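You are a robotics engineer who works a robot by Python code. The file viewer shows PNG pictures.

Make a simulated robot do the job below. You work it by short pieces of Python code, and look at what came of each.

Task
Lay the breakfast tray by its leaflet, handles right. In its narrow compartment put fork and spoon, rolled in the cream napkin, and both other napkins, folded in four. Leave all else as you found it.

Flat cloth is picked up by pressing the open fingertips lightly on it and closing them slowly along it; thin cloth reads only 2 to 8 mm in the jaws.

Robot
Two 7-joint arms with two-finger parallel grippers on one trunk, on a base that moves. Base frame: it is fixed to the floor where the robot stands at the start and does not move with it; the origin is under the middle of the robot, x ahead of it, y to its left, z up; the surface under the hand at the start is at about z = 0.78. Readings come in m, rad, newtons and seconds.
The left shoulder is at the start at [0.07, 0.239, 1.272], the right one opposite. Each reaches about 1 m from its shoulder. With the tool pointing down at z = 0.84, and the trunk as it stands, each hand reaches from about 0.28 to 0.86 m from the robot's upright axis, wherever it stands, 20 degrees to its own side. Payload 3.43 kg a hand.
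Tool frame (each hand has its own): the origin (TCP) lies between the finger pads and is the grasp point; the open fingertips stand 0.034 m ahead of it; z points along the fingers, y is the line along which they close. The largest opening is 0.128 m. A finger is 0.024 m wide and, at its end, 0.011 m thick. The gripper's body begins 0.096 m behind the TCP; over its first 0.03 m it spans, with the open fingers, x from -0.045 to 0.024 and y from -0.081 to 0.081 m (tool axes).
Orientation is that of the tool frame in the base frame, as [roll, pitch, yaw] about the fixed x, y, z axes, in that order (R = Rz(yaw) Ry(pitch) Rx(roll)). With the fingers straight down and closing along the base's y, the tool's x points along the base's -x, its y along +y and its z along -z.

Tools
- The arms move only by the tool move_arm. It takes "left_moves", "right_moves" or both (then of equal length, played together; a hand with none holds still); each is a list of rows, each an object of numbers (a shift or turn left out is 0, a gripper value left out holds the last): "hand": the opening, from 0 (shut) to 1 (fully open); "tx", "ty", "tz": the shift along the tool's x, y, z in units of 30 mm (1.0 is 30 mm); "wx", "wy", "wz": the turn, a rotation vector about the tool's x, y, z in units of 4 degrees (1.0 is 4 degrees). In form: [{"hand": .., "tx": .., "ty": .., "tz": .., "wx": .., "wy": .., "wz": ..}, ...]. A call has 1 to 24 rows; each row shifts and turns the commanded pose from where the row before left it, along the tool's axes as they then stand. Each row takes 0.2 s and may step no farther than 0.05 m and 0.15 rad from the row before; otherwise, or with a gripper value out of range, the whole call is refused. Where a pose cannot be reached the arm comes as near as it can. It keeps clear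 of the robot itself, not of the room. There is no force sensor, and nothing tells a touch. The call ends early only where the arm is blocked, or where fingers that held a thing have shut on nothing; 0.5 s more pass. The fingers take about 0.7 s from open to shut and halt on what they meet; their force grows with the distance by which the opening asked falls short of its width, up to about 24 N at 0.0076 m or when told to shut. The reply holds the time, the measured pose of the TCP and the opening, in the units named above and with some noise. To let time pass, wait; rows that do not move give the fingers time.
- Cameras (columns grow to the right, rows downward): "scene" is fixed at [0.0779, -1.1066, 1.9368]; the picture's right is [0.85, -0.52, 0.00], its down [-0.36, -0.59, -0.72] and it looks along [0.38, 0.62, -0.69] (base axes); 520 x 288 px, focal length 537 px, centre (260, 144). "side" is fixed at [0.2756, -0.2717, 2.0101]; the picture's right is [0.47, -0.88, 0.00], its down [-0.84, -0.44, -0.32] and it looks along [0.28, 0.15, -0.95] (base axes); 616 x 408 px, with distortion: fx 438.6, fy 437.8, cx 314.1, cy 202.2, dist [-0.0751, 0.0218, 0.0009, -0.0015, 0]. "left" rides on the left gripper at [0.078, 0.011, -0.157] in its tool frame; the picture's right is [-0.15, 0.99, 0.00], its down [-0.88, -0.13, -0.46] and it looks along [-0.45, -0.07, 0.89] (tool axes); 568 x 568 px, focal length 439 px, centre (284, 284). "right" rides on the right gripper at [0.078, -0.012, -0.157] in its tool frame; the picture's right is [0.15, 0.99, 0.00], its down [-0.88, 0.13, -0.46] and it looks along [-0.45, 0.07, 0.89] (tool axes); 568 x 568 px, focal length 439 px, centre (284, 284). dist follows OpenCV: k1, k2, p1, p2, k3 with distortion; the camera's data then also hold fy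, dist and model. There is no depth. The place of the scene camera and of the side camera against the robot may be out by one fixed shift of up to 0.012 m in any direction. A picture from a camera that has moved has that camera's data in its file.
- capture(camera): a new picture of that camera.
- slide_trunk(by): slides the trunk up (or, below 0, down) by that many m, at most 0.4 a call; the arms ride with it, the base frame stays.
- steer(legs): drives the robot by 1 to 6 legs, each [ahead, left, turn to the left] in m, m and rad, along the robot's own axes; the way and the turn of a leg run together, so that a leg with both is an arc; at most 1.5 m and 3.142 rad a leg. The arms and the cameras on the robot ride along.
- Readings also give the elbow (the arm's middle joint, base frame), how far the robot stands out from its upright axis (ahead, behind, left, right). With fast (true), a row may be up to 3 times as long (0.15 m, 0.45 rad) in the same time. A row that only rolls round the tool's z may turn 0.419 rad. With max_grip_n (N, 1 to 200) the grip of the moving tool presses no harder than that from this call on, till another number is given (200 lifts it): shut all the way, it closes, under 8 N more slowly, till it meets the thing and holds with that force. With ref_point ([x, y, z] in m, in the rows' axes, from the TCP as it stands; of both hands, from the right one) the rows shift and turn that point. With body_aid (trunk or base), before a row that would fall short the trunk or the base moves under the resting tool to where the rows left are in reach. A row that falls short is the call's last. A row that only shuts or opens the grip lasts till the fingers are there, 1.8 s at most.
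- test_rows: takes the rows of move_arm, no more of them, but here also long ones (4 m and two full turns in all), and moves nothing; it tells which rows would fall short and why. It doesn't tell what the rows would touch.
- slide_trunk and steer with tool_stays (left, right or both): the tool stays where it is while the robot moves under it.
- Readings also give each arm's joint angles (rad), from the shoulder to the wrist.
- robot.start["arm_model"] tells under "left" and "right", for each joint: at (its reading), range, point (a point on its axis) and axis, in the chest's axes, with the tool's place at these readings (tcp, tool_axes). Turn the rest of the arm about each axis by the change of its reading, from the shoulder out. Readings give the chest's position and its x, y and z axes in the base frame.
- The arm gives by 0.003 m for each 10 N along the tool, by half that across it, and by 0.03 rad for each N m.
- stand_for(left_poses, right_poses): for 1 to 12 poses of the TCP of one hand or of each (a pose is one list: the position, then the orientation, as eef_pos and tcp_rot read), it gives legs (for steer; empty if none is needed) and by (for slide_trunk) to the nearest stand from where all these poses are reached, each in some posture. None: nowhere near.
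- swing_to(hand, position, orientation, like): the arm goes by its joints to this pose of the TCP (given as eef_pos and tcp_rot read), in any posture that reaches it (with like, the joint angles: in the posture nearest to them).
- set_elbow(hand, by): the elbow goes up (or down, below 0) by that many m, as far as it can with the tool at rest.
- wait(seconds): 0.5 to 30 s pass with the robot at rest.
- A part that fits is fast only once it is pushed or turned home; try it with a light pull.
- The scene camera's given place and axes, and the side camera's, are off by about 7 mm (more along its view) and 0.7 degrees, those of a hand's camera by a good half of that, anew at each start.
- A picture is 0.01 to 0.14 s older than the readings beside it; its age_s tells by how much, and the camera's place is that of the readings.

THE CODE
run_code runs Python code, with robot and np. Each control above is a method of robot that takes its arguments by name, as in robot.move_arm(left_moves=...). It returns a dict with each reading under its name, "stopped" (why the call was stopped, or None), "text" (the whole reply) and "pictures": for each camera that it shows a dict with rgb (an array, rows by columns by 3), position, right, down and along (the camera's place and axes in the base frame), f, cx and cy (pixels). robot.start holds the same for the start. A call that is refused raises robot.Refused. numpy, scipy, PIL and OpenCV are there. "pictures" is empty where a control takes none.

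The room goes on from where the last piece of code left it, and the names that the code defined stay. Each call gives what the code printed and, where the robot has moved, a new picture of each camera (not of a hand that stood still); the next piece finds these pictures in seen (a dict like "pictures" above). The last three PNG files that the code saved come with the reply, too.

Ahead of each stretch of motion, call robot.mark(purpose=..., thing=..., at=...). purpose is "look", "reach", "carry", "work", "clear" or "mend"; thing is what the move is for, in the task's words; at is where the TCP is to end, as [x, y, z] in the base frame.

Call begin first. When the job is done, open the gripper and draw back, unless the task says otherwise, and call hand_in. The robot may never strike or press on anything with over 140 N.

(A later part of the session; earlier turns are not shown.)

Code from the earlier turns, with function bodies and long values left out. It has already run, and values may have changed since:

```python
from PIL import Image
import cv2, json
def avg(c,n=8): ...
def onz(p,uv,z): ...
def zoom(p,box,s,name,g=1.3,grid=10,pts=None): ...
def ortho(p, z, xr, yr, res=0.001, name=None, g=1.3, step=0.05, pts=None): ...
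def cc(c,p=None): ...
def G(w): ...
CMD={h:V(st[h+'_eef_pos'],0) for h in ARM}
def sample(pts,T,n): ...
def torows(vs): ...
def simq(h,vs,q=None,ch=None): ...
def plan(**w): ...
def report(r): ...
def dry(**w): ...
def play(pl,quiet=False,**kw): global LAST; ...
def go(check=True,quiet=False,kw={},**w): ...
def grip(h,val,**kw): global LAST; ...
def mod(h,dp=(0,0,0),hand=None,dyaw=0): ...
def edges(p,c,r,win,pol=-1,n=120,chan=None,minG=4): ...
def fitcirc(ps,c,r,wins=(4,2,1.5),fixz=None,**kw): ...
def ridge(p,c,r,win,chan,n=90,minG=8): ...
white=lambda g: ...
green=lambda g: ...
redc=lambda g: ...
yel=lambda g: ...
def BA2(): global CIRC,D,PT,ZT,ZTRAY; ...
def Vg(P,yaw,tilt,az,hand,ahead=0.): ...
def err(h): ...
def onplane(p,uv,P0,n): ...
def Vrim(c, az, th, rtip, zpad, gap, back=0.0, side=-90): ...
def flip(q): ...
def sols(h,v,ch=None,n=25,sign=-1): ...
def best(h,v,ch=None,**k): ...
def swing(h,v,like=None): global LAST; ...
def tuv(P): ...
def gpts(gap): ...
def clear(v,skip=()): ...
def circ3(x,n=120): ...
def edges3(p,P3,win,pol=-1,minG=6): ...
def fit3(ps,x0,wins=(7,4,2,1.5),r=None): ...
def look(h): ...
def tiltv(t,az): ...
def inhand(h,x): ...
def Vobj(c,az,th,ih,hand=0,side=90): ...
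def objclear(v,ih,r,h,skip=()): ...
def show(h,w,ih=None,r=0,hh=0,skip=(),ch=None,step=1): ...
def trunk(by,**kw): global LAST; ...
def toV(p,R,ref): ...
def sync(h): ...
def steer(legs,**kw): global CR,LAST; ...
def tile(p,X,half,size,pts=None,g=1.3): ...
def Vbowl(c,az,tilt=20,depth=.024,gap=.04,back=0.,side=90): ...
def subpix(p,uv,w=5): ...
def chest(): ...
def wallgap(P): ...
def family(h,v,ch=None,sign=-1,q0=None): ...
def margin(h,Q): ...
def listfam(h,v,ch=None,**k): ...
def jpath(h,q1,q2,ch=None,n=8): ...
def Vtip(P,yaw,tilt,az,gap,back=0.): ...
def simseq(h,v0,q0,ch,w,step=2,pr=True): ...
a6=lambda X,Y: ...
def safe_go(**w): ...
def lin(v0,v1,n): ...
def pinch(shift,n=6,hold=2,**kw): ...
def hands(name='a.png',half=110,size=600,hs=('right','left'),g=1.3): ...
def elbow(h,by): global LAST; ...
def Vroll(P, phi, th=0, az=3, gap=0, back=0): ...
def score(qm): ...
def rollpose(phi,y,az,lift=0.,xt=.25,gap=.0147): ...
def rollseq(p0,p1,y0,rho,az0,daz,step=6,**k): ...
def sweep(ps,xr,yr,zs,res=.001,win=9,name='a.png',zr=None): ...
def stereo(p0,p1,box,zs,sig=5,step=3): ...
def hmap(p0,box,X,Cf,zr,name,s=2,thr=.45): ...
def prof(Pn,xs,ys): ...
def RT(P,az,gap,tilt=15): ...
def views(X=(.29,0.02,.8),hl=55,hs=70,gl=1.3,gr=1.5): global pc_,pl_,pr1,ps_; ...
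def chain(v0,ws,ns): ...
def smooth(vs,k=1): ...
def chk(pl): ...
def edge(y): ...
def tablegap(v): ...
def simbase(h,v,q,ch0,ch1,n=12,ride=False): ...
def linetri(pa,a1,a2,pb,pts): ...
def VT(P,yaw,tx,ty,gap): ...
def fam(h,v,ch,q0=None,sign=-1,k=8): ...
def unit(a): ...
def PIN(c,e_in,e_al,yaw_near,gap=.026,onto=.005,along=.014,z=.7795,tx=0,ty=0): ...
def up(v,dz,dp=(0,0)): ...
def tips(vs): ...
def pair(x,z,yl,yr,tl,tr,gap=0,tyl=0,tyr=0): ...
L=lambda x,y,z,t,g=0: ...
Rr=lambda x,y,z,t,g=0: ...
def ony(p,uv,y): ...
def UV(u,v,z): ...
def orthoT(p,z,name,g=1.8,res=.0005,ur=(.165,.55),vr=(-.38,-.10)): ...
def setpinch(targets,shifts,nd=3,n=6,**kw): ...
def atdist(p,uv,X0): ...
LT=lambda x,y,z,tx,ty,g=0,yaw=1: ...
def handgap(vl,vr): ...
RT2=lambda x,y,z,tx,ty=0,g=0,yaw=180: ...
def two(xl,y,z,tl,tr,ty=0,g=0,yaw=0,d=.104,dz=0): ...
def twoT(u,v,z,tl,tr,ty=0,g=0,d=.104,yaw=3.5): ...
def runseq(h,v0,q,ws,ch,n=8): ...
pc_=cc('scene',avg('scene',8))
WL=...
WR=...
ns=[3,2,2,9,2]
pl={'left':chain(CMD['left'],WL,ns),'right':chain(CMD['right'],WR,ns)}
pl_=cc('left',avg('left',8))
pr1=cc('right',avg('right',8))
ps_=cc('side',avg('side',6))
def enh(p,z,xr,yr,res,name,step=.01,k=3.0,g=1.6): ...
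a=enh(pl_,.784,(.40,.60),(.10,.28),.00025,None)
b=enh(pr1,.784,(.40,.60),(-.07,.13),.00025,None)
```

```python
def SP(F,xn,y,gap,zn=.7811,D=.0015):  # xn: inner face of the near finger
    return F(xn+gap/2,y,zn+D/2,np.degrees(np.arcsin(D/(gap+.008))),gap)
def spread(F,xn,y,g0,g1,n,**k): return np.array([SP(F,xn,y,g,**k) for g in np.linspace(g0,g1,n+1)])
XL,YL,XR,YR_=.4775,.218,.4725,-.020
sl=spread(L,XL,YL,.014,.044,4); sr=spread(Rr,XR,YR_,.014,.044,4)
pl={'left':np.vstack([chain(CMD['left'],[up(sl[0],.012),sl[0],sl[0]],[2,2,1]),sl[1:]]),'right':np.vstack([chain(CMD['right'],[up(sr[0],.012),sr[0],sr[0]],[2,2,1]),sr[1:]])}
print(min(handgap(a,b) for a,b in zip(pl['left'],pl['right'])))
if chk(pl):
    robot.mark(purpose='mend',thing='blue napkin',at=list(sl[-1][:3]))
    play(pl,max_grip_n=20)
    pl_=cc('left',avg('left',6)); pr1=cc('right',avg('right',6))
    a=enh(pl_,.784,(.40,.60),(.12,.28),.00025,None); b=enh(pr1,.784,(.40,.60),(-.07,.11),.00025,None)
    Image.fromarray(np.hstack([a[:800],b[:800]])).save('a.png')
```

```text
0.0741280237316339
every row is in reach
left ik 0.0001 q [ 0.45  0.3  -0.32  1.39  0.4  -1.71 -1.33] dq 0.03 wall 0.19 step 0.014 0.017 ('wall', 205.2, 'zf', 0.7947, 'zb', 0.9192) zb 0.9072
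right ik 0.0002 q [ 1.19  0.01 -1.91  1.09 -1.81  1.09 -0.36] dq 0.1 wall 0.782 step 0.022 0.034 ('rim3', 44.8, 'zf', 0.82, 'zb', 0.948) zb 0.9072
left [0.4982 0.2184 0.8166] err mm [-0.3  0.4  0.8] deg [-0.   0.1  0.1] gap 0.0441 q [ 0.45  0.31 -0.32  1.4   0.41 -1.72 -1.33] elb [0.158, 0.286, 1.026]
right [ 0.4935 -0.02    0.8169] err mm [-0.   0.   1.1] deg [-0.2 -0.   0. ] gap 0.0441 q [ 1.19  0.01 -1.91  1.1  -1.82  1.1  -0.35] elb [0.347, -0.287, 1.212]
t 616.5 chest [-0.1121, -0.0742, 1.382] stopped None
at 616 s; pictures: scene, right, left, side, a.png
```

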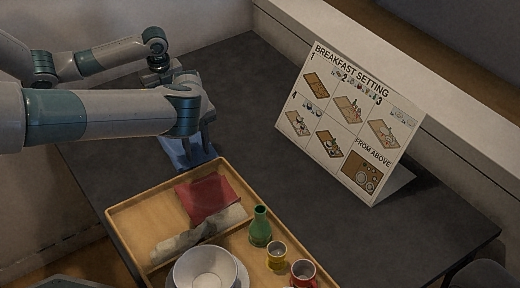

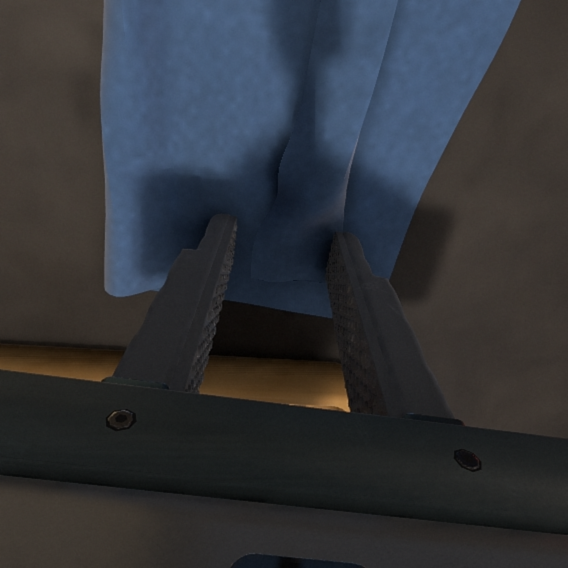

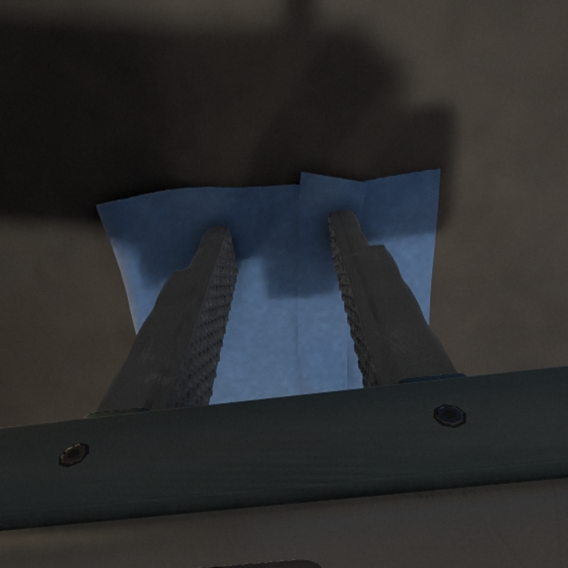

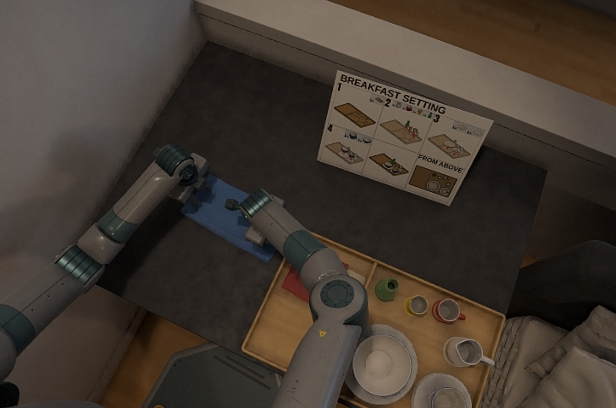

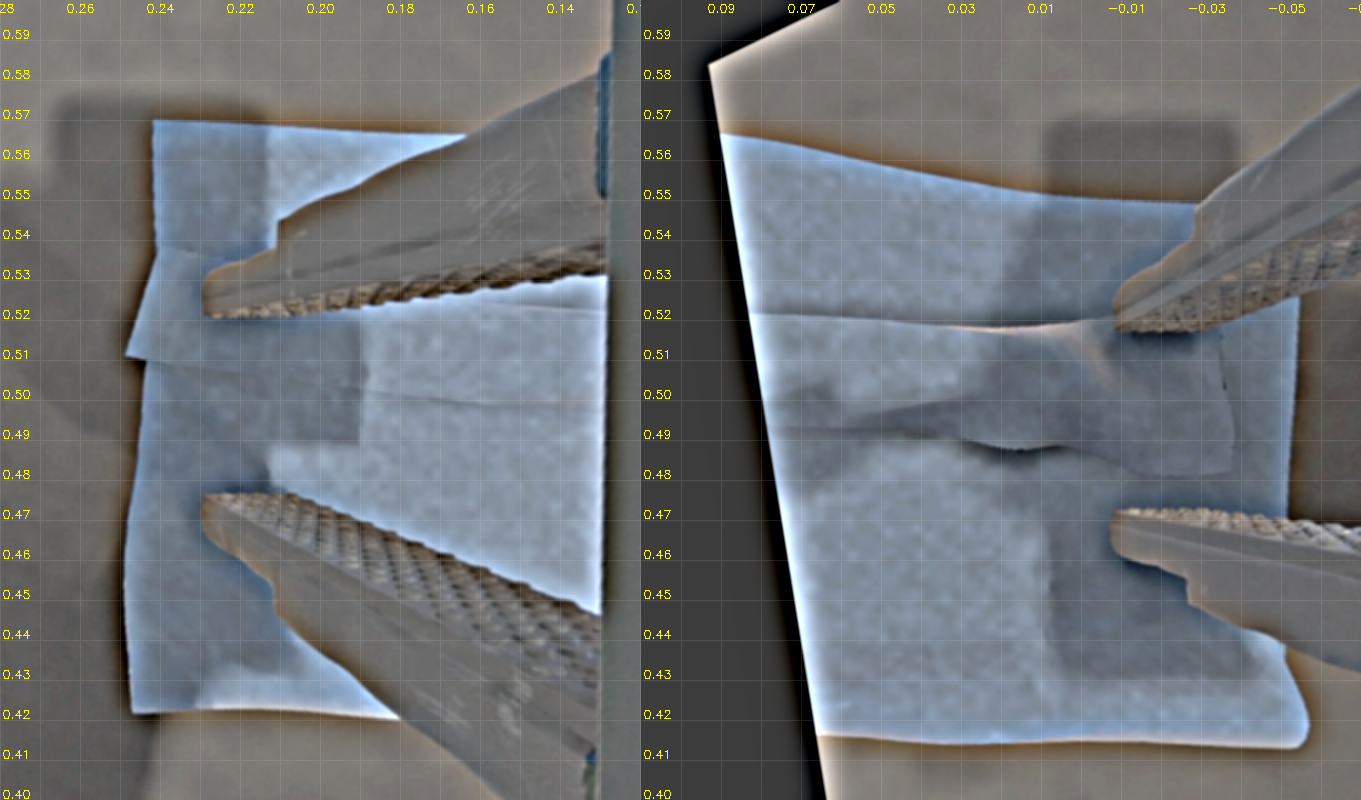

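```python
XL,XR=.4915,.4685
sl=spread(L,XL,.216,.014,.050,5,zn=.7812,D=.0008); sr=spread(Rr,XR,-.020,.014,.050,5,zn=.7811,D=.0002)
def hop(h,s0): 
    a=up(CMD[h],.009); return chain(CMD[h],[a,up(s0,.010),s0,s0],[1,2,2,1])
pl={'left':np.vstack([hop('left',sl[0]),sl[1:]]),'right':np.vstack([hop('right',sr[0]),sr[1:]])}
if chk(pl):
    robot.mark(purpose='mend',thing='blue napkin',at=list(sl[-1][:3]))
    play(pl,max_grip_n=20)
    pl_=cc('left',avg('left',6)); pr1=cc('right',avg('right',6))
    a=enh(pl_,.784,(.40,.60),(.12,.28),.00025,None); b=enh(pr1,.784,(.40,.60),(-.07,.11),.00025,None)
    Image.fromarray(np.hstack([a[:800],b[:800]])).save('a.png')
```

```text
every row is in reach
left ik 0.0001 q [ 0.51  0.29 -0.33  1.3   0.4  -1.7  -1.35] dq 0.02 wall 0.198 step 0.009 0.009 ('wall', 206.7, 'zf', 0.7829, 'zb', 0.9099) zb 0.9092
right ik 0.0001 q [ 1.18  0.   -1.9   1.05 -1.78  1.1  -0.4 ] dq 0.03 wall 0.779 step 0.009 0.01 ('rim3', 45.7, 'zf', 0.7831, 'zb', 0.911) zb 0.9099
left [0.5158 0.2157 0.8161] err mm [-0.2 -0.3  0.5] deg [-0.1  0.2  0.1] gap 0.0506 q [ 0.5   0.29 -0.33  1.31  0.41 -1.7  -1.34] elb [0.178, 0.279, 1.035]
right [ 0.4935 -0.0199  0.8163] err mm [0.1 0.1 1.1] deg [-0.   0.1  0. ] gap 0.0502 q [ 1.18  0.   -1.9   1.07 -1.79  1.11 -0.39] elb [0.346, -0.285, 1.21]
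t 619.5 chest [-0.1121, -0.0742, 1.382] stopped None
at 620 s; pictures: scene, right, left, side, a.png
```

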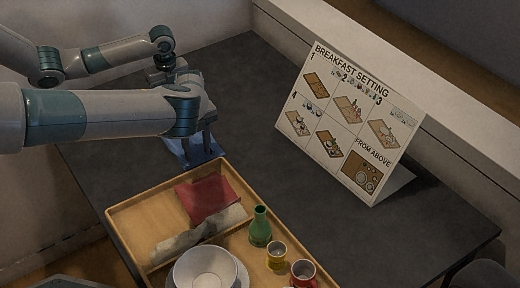

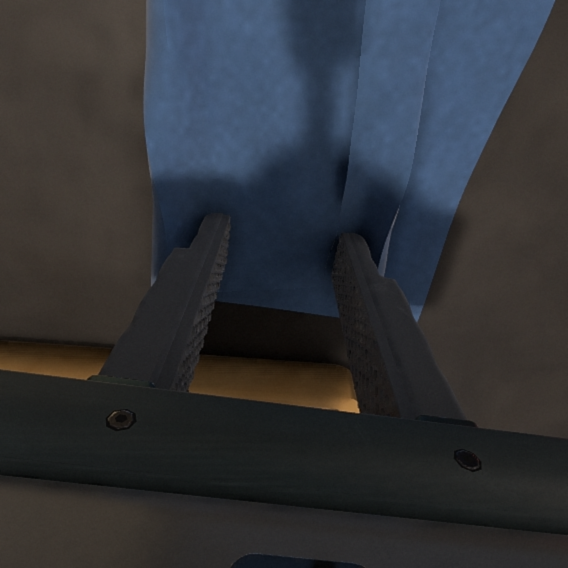

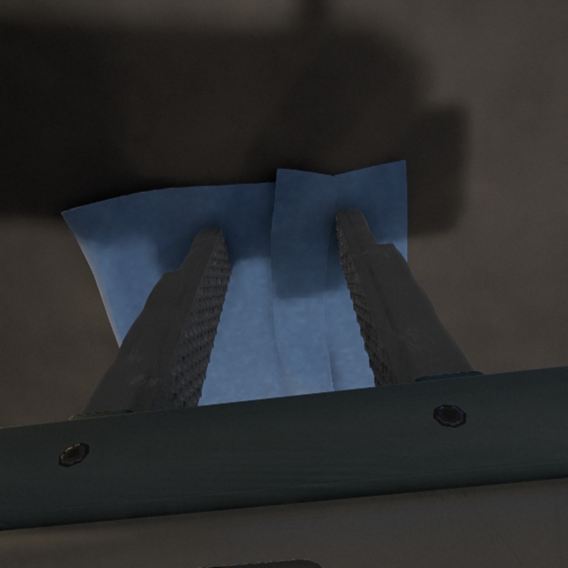

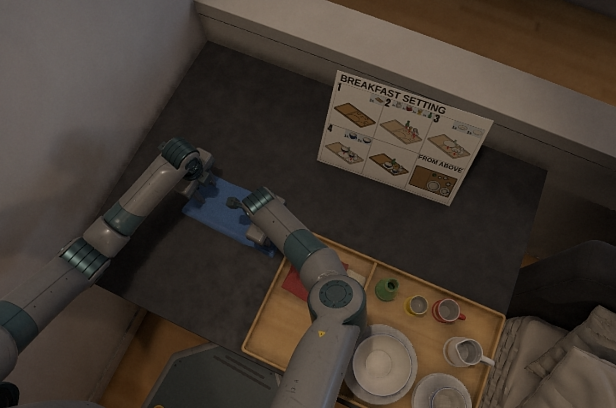

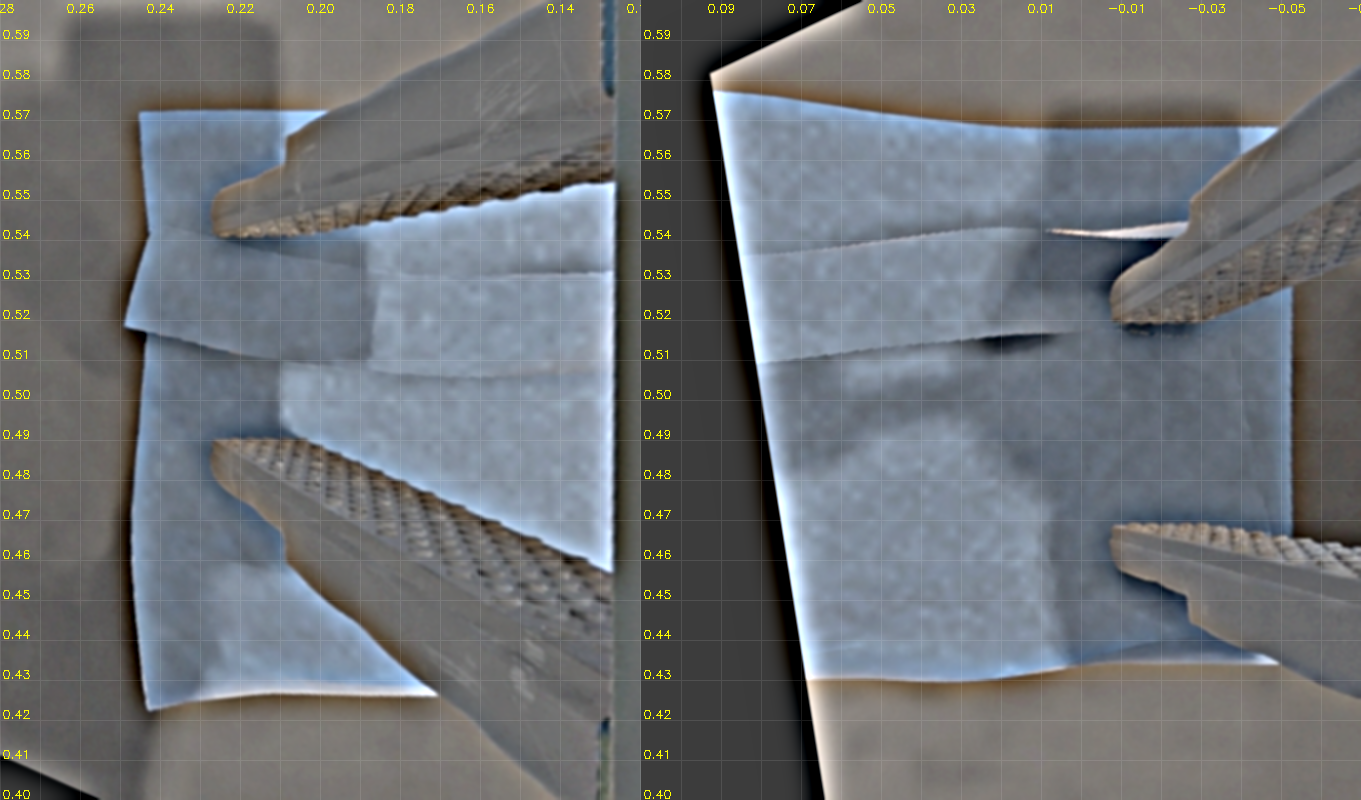

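```python
hl=L(.456,.221,.803,0,.046); hr=Rr(.463,-.027,.803,0,.046)
pl={'left':smooth(chain(CMD['left'],[up(CMD['left'],.014),hl],[1,3]),1),'right':smooth(chain(CMD['right'],[up(CMD['right'],.014),hr],[1,3]),1)}
for h in pl: pl[h][1]=up(CMD[h],.012)
if chk(pl):
    robot.mark(purpose='mend',thing='blue napkin',at=list(hl[:3]))
    play(pl,max_grip_n=8)
    pl_=cc('left',avg('left',6)); pr1=cc('right',avg('right',6))
    a=enh(pl_,.784,(.40,.60),(.12,.28),.00025,None); b=enh(pr1,.784,(.40,.60),(-.07,.11),.00025,None)
    Image.fromarray(np.hstack([a[:800],b[:800]])).save('a.png')
```

```text
every row is in reach
left ik 0.0002 q [ 0.38  0.34 -0.3   1.56  0.44 -1.83 -1.28] dq 0.09 wall 0.182 step 0.021 0.005 ('wall', 201.4, 'zf', 0.805, 'zb', 0.933) zb 0.9107
right ik 0.0002 q [ 1.22  0.07 -1.91  1.26 -1.82  1.13 -0.26] dq 0.06 wall 0.779 step 0.012 0.001 ('rim3', 40.7, 'zf', 0.805, 'zb', 0.933) zb 0.911
left [0.4552 0.221  0.8371] err mm [-0.8  0.   0.1] deg [ 0.1 -0.3  0.1] gap 0.0477 q [ 0.37  0.34 -0.29  1.59  0.43 -1.83 -1.28] elb [0.127, 0.3, 1.014]
right [ 0.4631 -0.0273  0.8377] err mm [ 0.1 -0.3  0.7] deg [-0.1 -0.2  0. ] gap 0.0473 q [ 1.22  0.07 -1.91  1.27 -1.83  1.14 -0.25] elb [0.353, -0.313, 1.225]
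t 620.9 chest [-0.1122, -0.074, 1.3814] stopped None
at 621 s; pictures: scene, right, left, side, a.png
```

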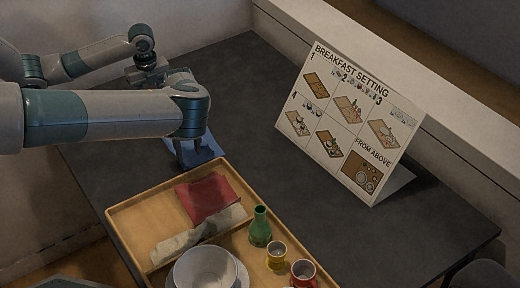

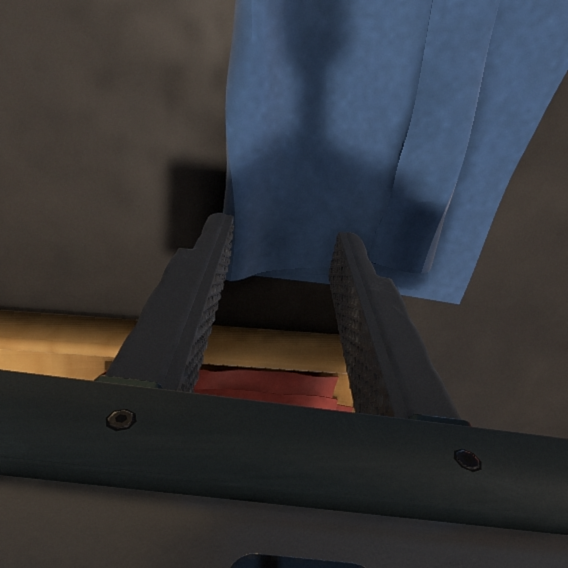

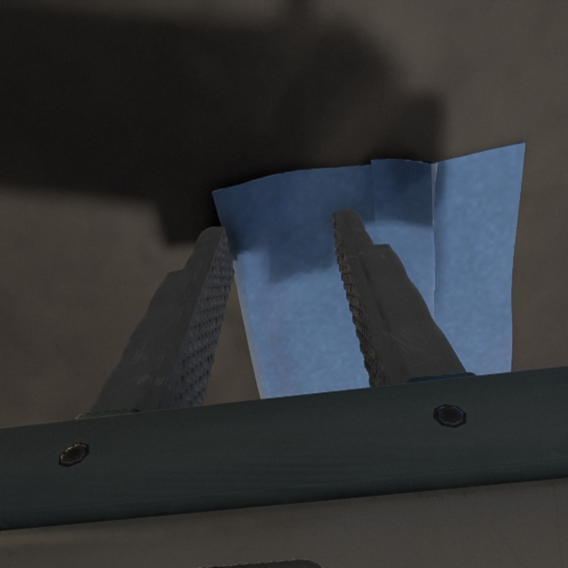

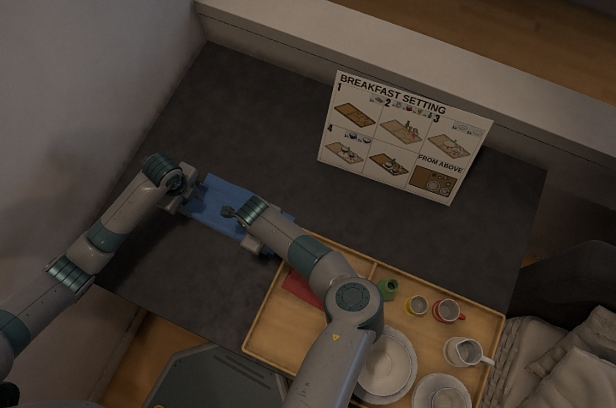

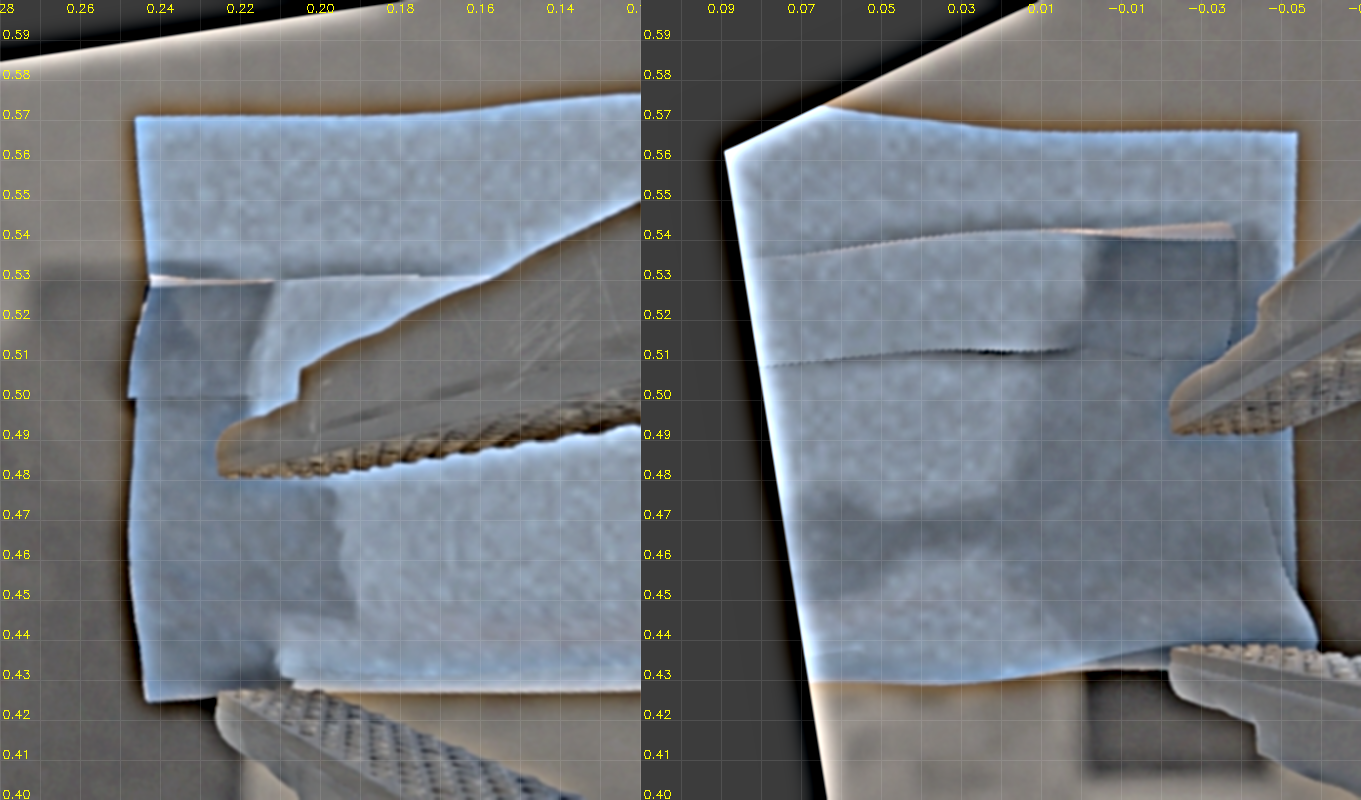

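```python
vL=L(.456,.223,.7797,0,.046); vR=Rr(.463,-.027,.7797,0,.046)
robot.mark(purpose='mend',thing='blue napkin',at=list(vL[:3]))
setpinch({'left':vL,'right':vR},{'left':np.array([.006,0,0]),'right':np.array([.006,0,0])},2,8,max_grip_n=8)
pl_=cc('left',avg('left',4)); pr1=cc('right',avg('right',4))
zoom(pl_,(180,130,400,350),3.6,'x.png',2.4,grid=20); a=np.array(Image.open('x.png'))
zoom(pr1,(180,110,400,330),3.6,'x.png',2.4,grid=20); b=np.array(Image.open('x.png'))
Image.fromarray(np.hstack([a,b])).save('a.png')
```

```text
left [0.4624 0.2229 0.8159] err mm [ 0.4 -0.1  2.2] deg [ 0.  -0.1  0. ] gap 0.0021 q [ 0.38  0.34 -0.3   1.51  0.42 -1.77 -1.3 ] elb [0.131, 0.297, 1.015]
right [ 0.4692 -0.0266  0.8159] err mm [0.2 0.4 2.2] deg [-0.1  0.   0.2] gap 0.0128 q [ 1.19  0.04 -1.91  1.18 -1.83  1.11 -0.3 ] elb [0.347, -0.302, 1.211]
t 626.3 chest [-0.113, -0.0744, 1.3814] stopped None
at 626 s; pictures: scene, right, left, side, x.png, a.png
```

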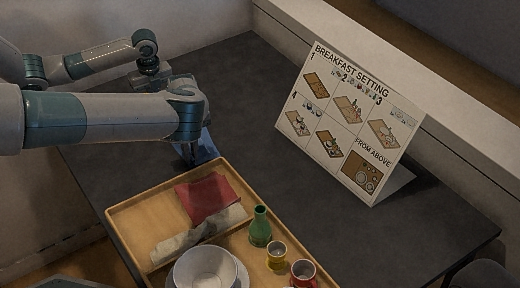

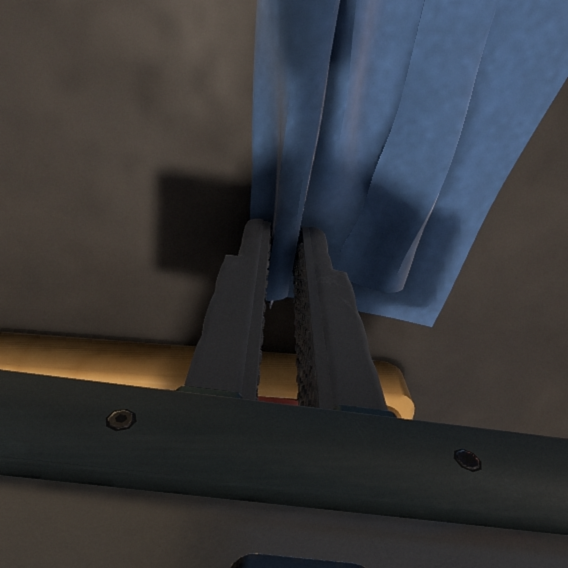

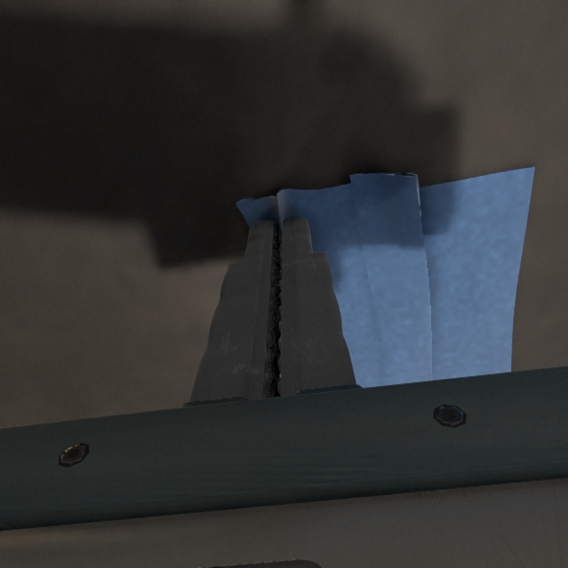

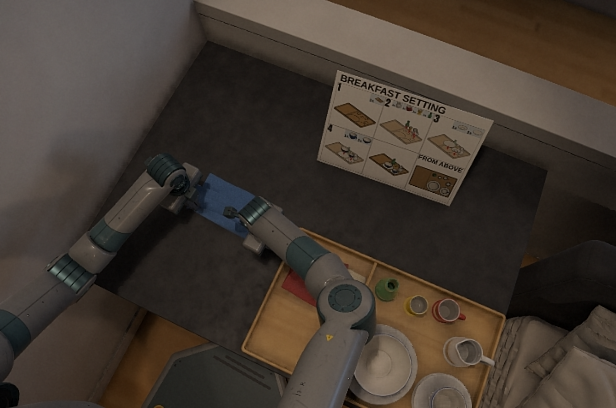

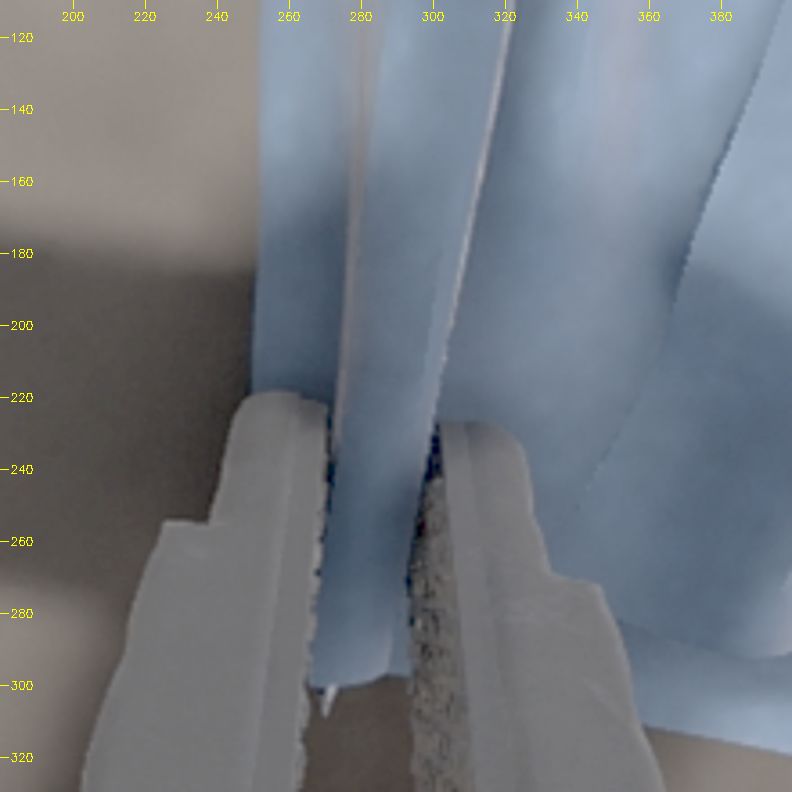

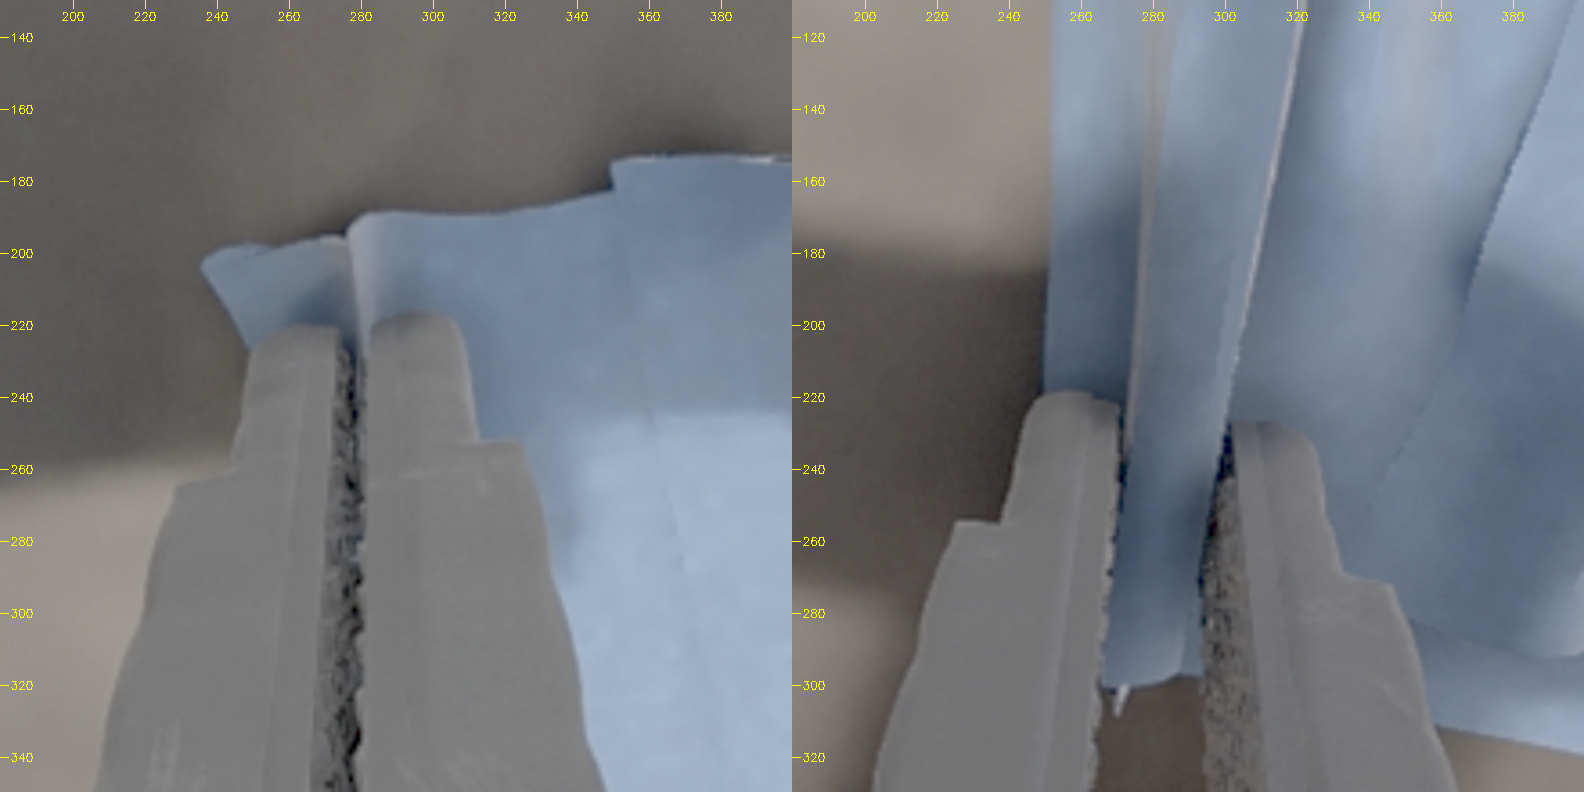

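```python
a=enh(pl_,.783,(.42,.62),(.12,.28),.00025,None); b=enh(pr1,.783,(.42,.62),(-.07,.11),.00025,None)
Image.fromarray(np.hstack([a[:800],b[:800]])).save('a.png')
pc_=cc('scene',avg('scene',8)); zoom(pc_,(160,125,235,185),12,'b.png',2.0,grid=10)
```

```text
at 626 s; pictures: a.png, b.png
```

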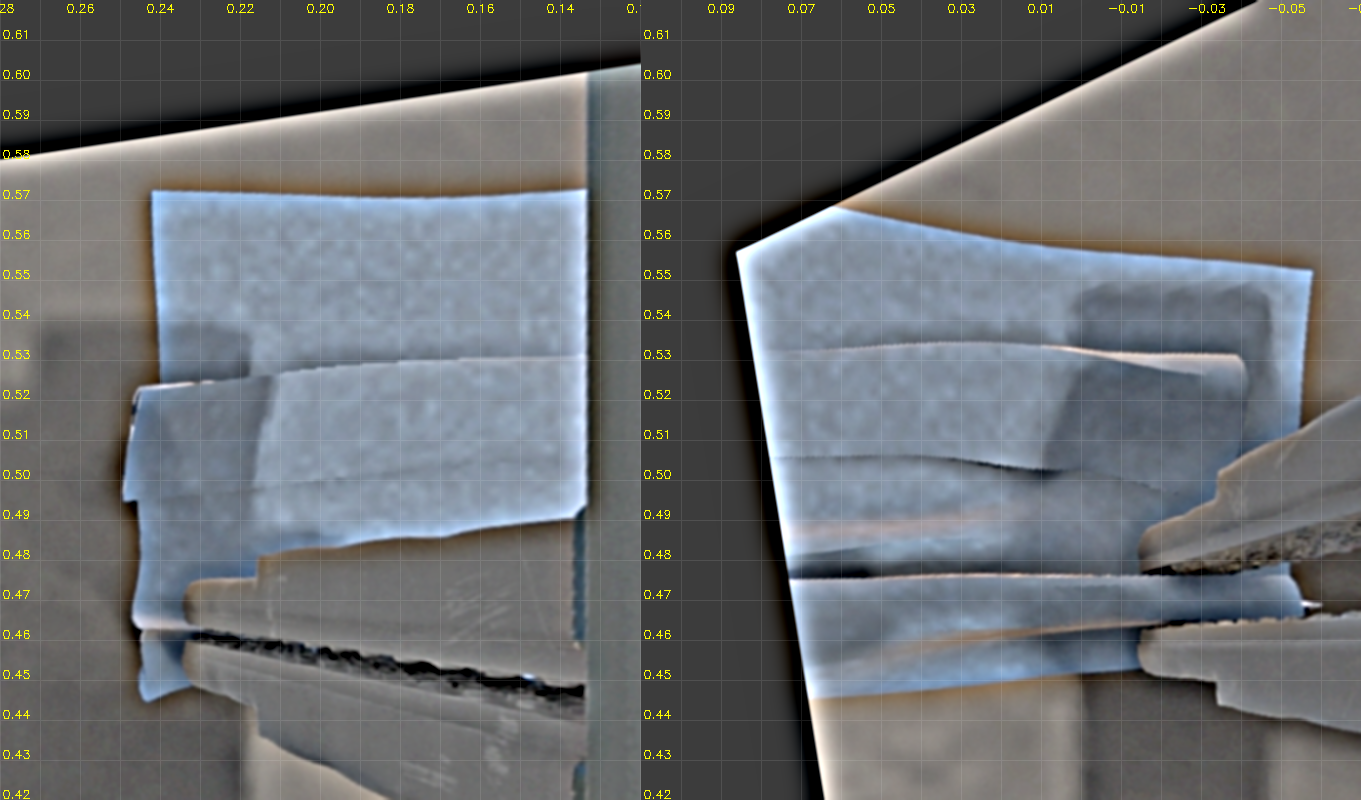

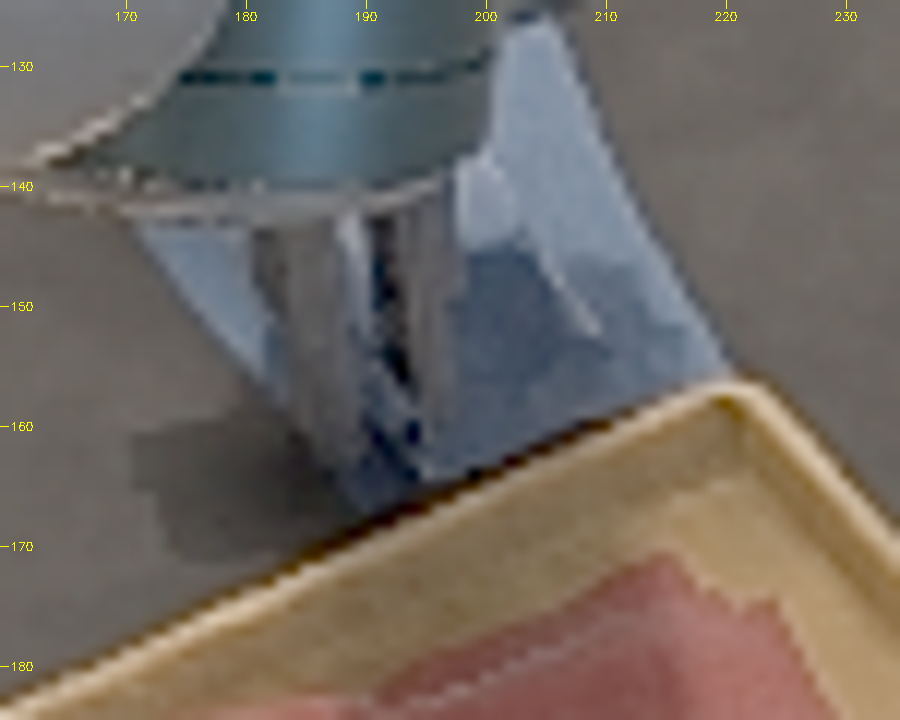

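```python
WL=[L(.470,.223,.795,1),L(.527,.223,.858,5)]; WR=[Rr(.477,-.027,.795,0),Rr(.534,-.027,.852,0)]
pl={'left':smooth(chain(CMD['left'],WL+[WL[-1]],[2,5,2]),1),'right':smooth(chain(CMD['right'],WR+[WR[-1]],[2,5,2]),1)}
if chk(pl):
    robot.mark(purpose='mend',thing='blue napkin',at=list(WL[-1][:3]))
    play(pl,max_grip_n=8)
    views((.52,.06,.80),60,70,1.6,1.7)
```

```text
every row is in reach
left ik 0.0002 q [ 0.53  0.33 -0.3   1.49  0.43 -1.82 -1.31] dq 0.03 wall 0.186 step 0.017 0.014 ('wall', 199.8, 'zf', 0.7817, 'zb', 0.9097) zb 0.9097
right ik 0.0001 q [ 1.28  0.02 -1.84  1.05 -1.7   1.19 -0.48] dq 0.03 wall 0.787 step 0.016 0.0 ('rim3', 40.6, 'zf', 0.8084, 'zb', 0.9364) zb 0.9097
left [0.5244 0.2233 0.8914] err mm [ 0.4  0.3 -0.5] deg [-0.1  0.2  0.1] gap 0.0021 q [ 0.52  0.33 -0.29  1.51  0.43 -1.84 -1.31] elb [0.181, 0.294, 1.042]
right [ 0.5349 -0.0269  0.8871] err mm [0.9 0.1 1.1] deg [-0.1  0.   0.2] gap 0.0128 q [ 1.28  0.03 -1.84  1.07 -1.71  1.2  -0.46] elb [0.363, -0.293, 1.252]
t 628.4 chest [-0.1111, -0.074, 1.3807] stopped None
at 629 s; pictures: scene, right, left, side, a.png
```

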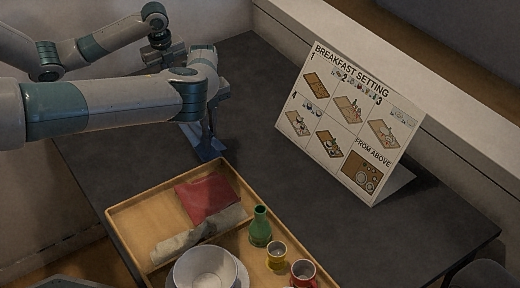

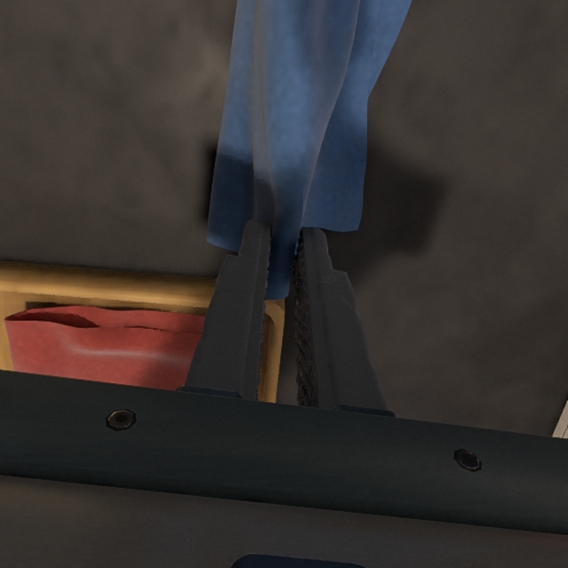

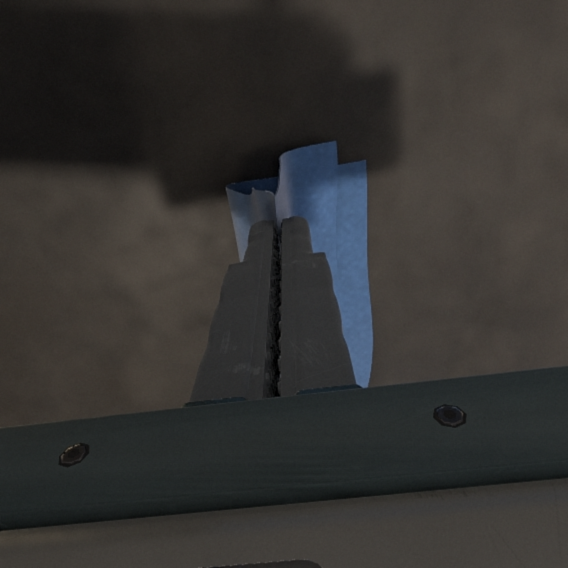

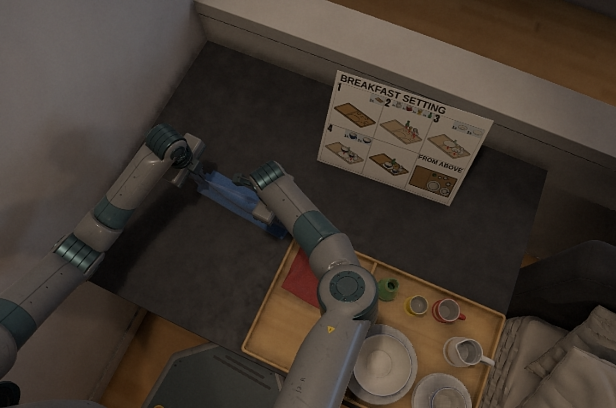

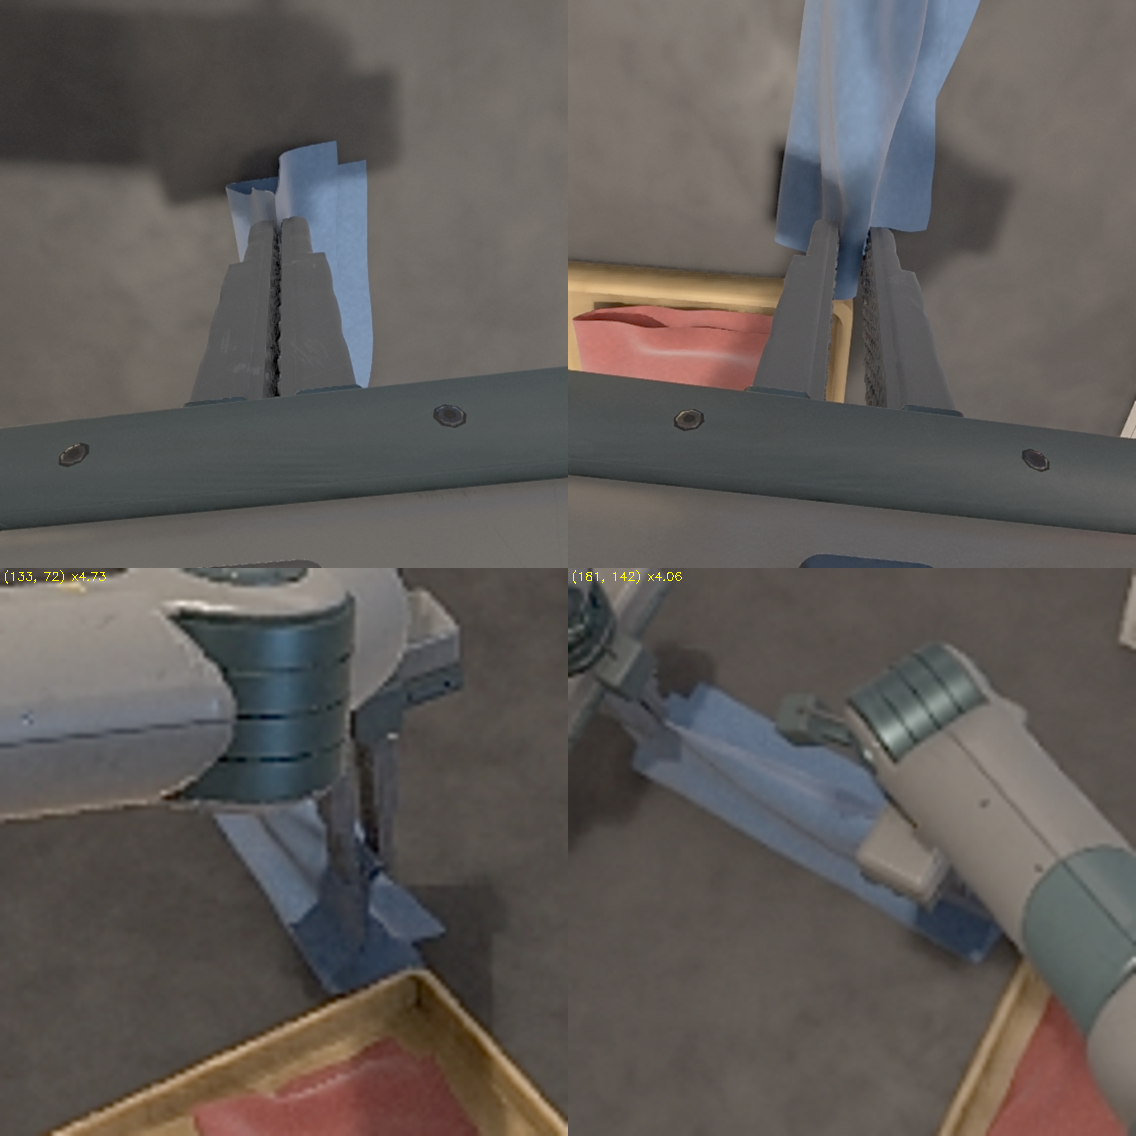

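```python
pl_=cc('left',avg('left',6)); pr1=cc('right',avg('right',6)); pc_=cc('scene',avg('scene',8)); ps_=cc('side',avg('side',6))
zoom(pl_,(200,120,400,320),4,'x.png',2.0,grid=20); a=np.array(Image.open('x.png'))
zoom(pr1,(180,40,440,300),800/260,'x.png',2.2,grid=20); b=np.array(Image.open('x.png'))
Image.fromarray(np.hstack([a[:799],b[:799]])).save('a.png')
zoom(pc_,(170,110,240,175),12,'x.png',2.0,grid=10); a=np.array(Image.open('x.png'))
zoom(ps_,(185,155,295,245),780/90,'x.png',2.2,grid=10); b=np.array(Image.open('x.png'))
Image.fromarray(np.hstack([a[:779],b[:779]])).save('b.png')
for p,uv,z in[(pl_,(335,142),.784),(pl_,(366,161),.781),(pl_,(226,186),.785),(pr1,(207,242),.785),(pr1,(358,228),.80)]: print(uv,onz(p,uv,z).round(3))
```

```text
(335, 142) [0.569 0.25  0.784]
(366, 161) [0.587 0.236 0.781]
(226, 186) [0.502 0.235 0.785]
(207, 242) [ 0.492 -0.059  0.785]
(358, 228) [ 0.581 -0.03   0.8  ]
at 629 s; pictures: a.png, x.png, b.png
```

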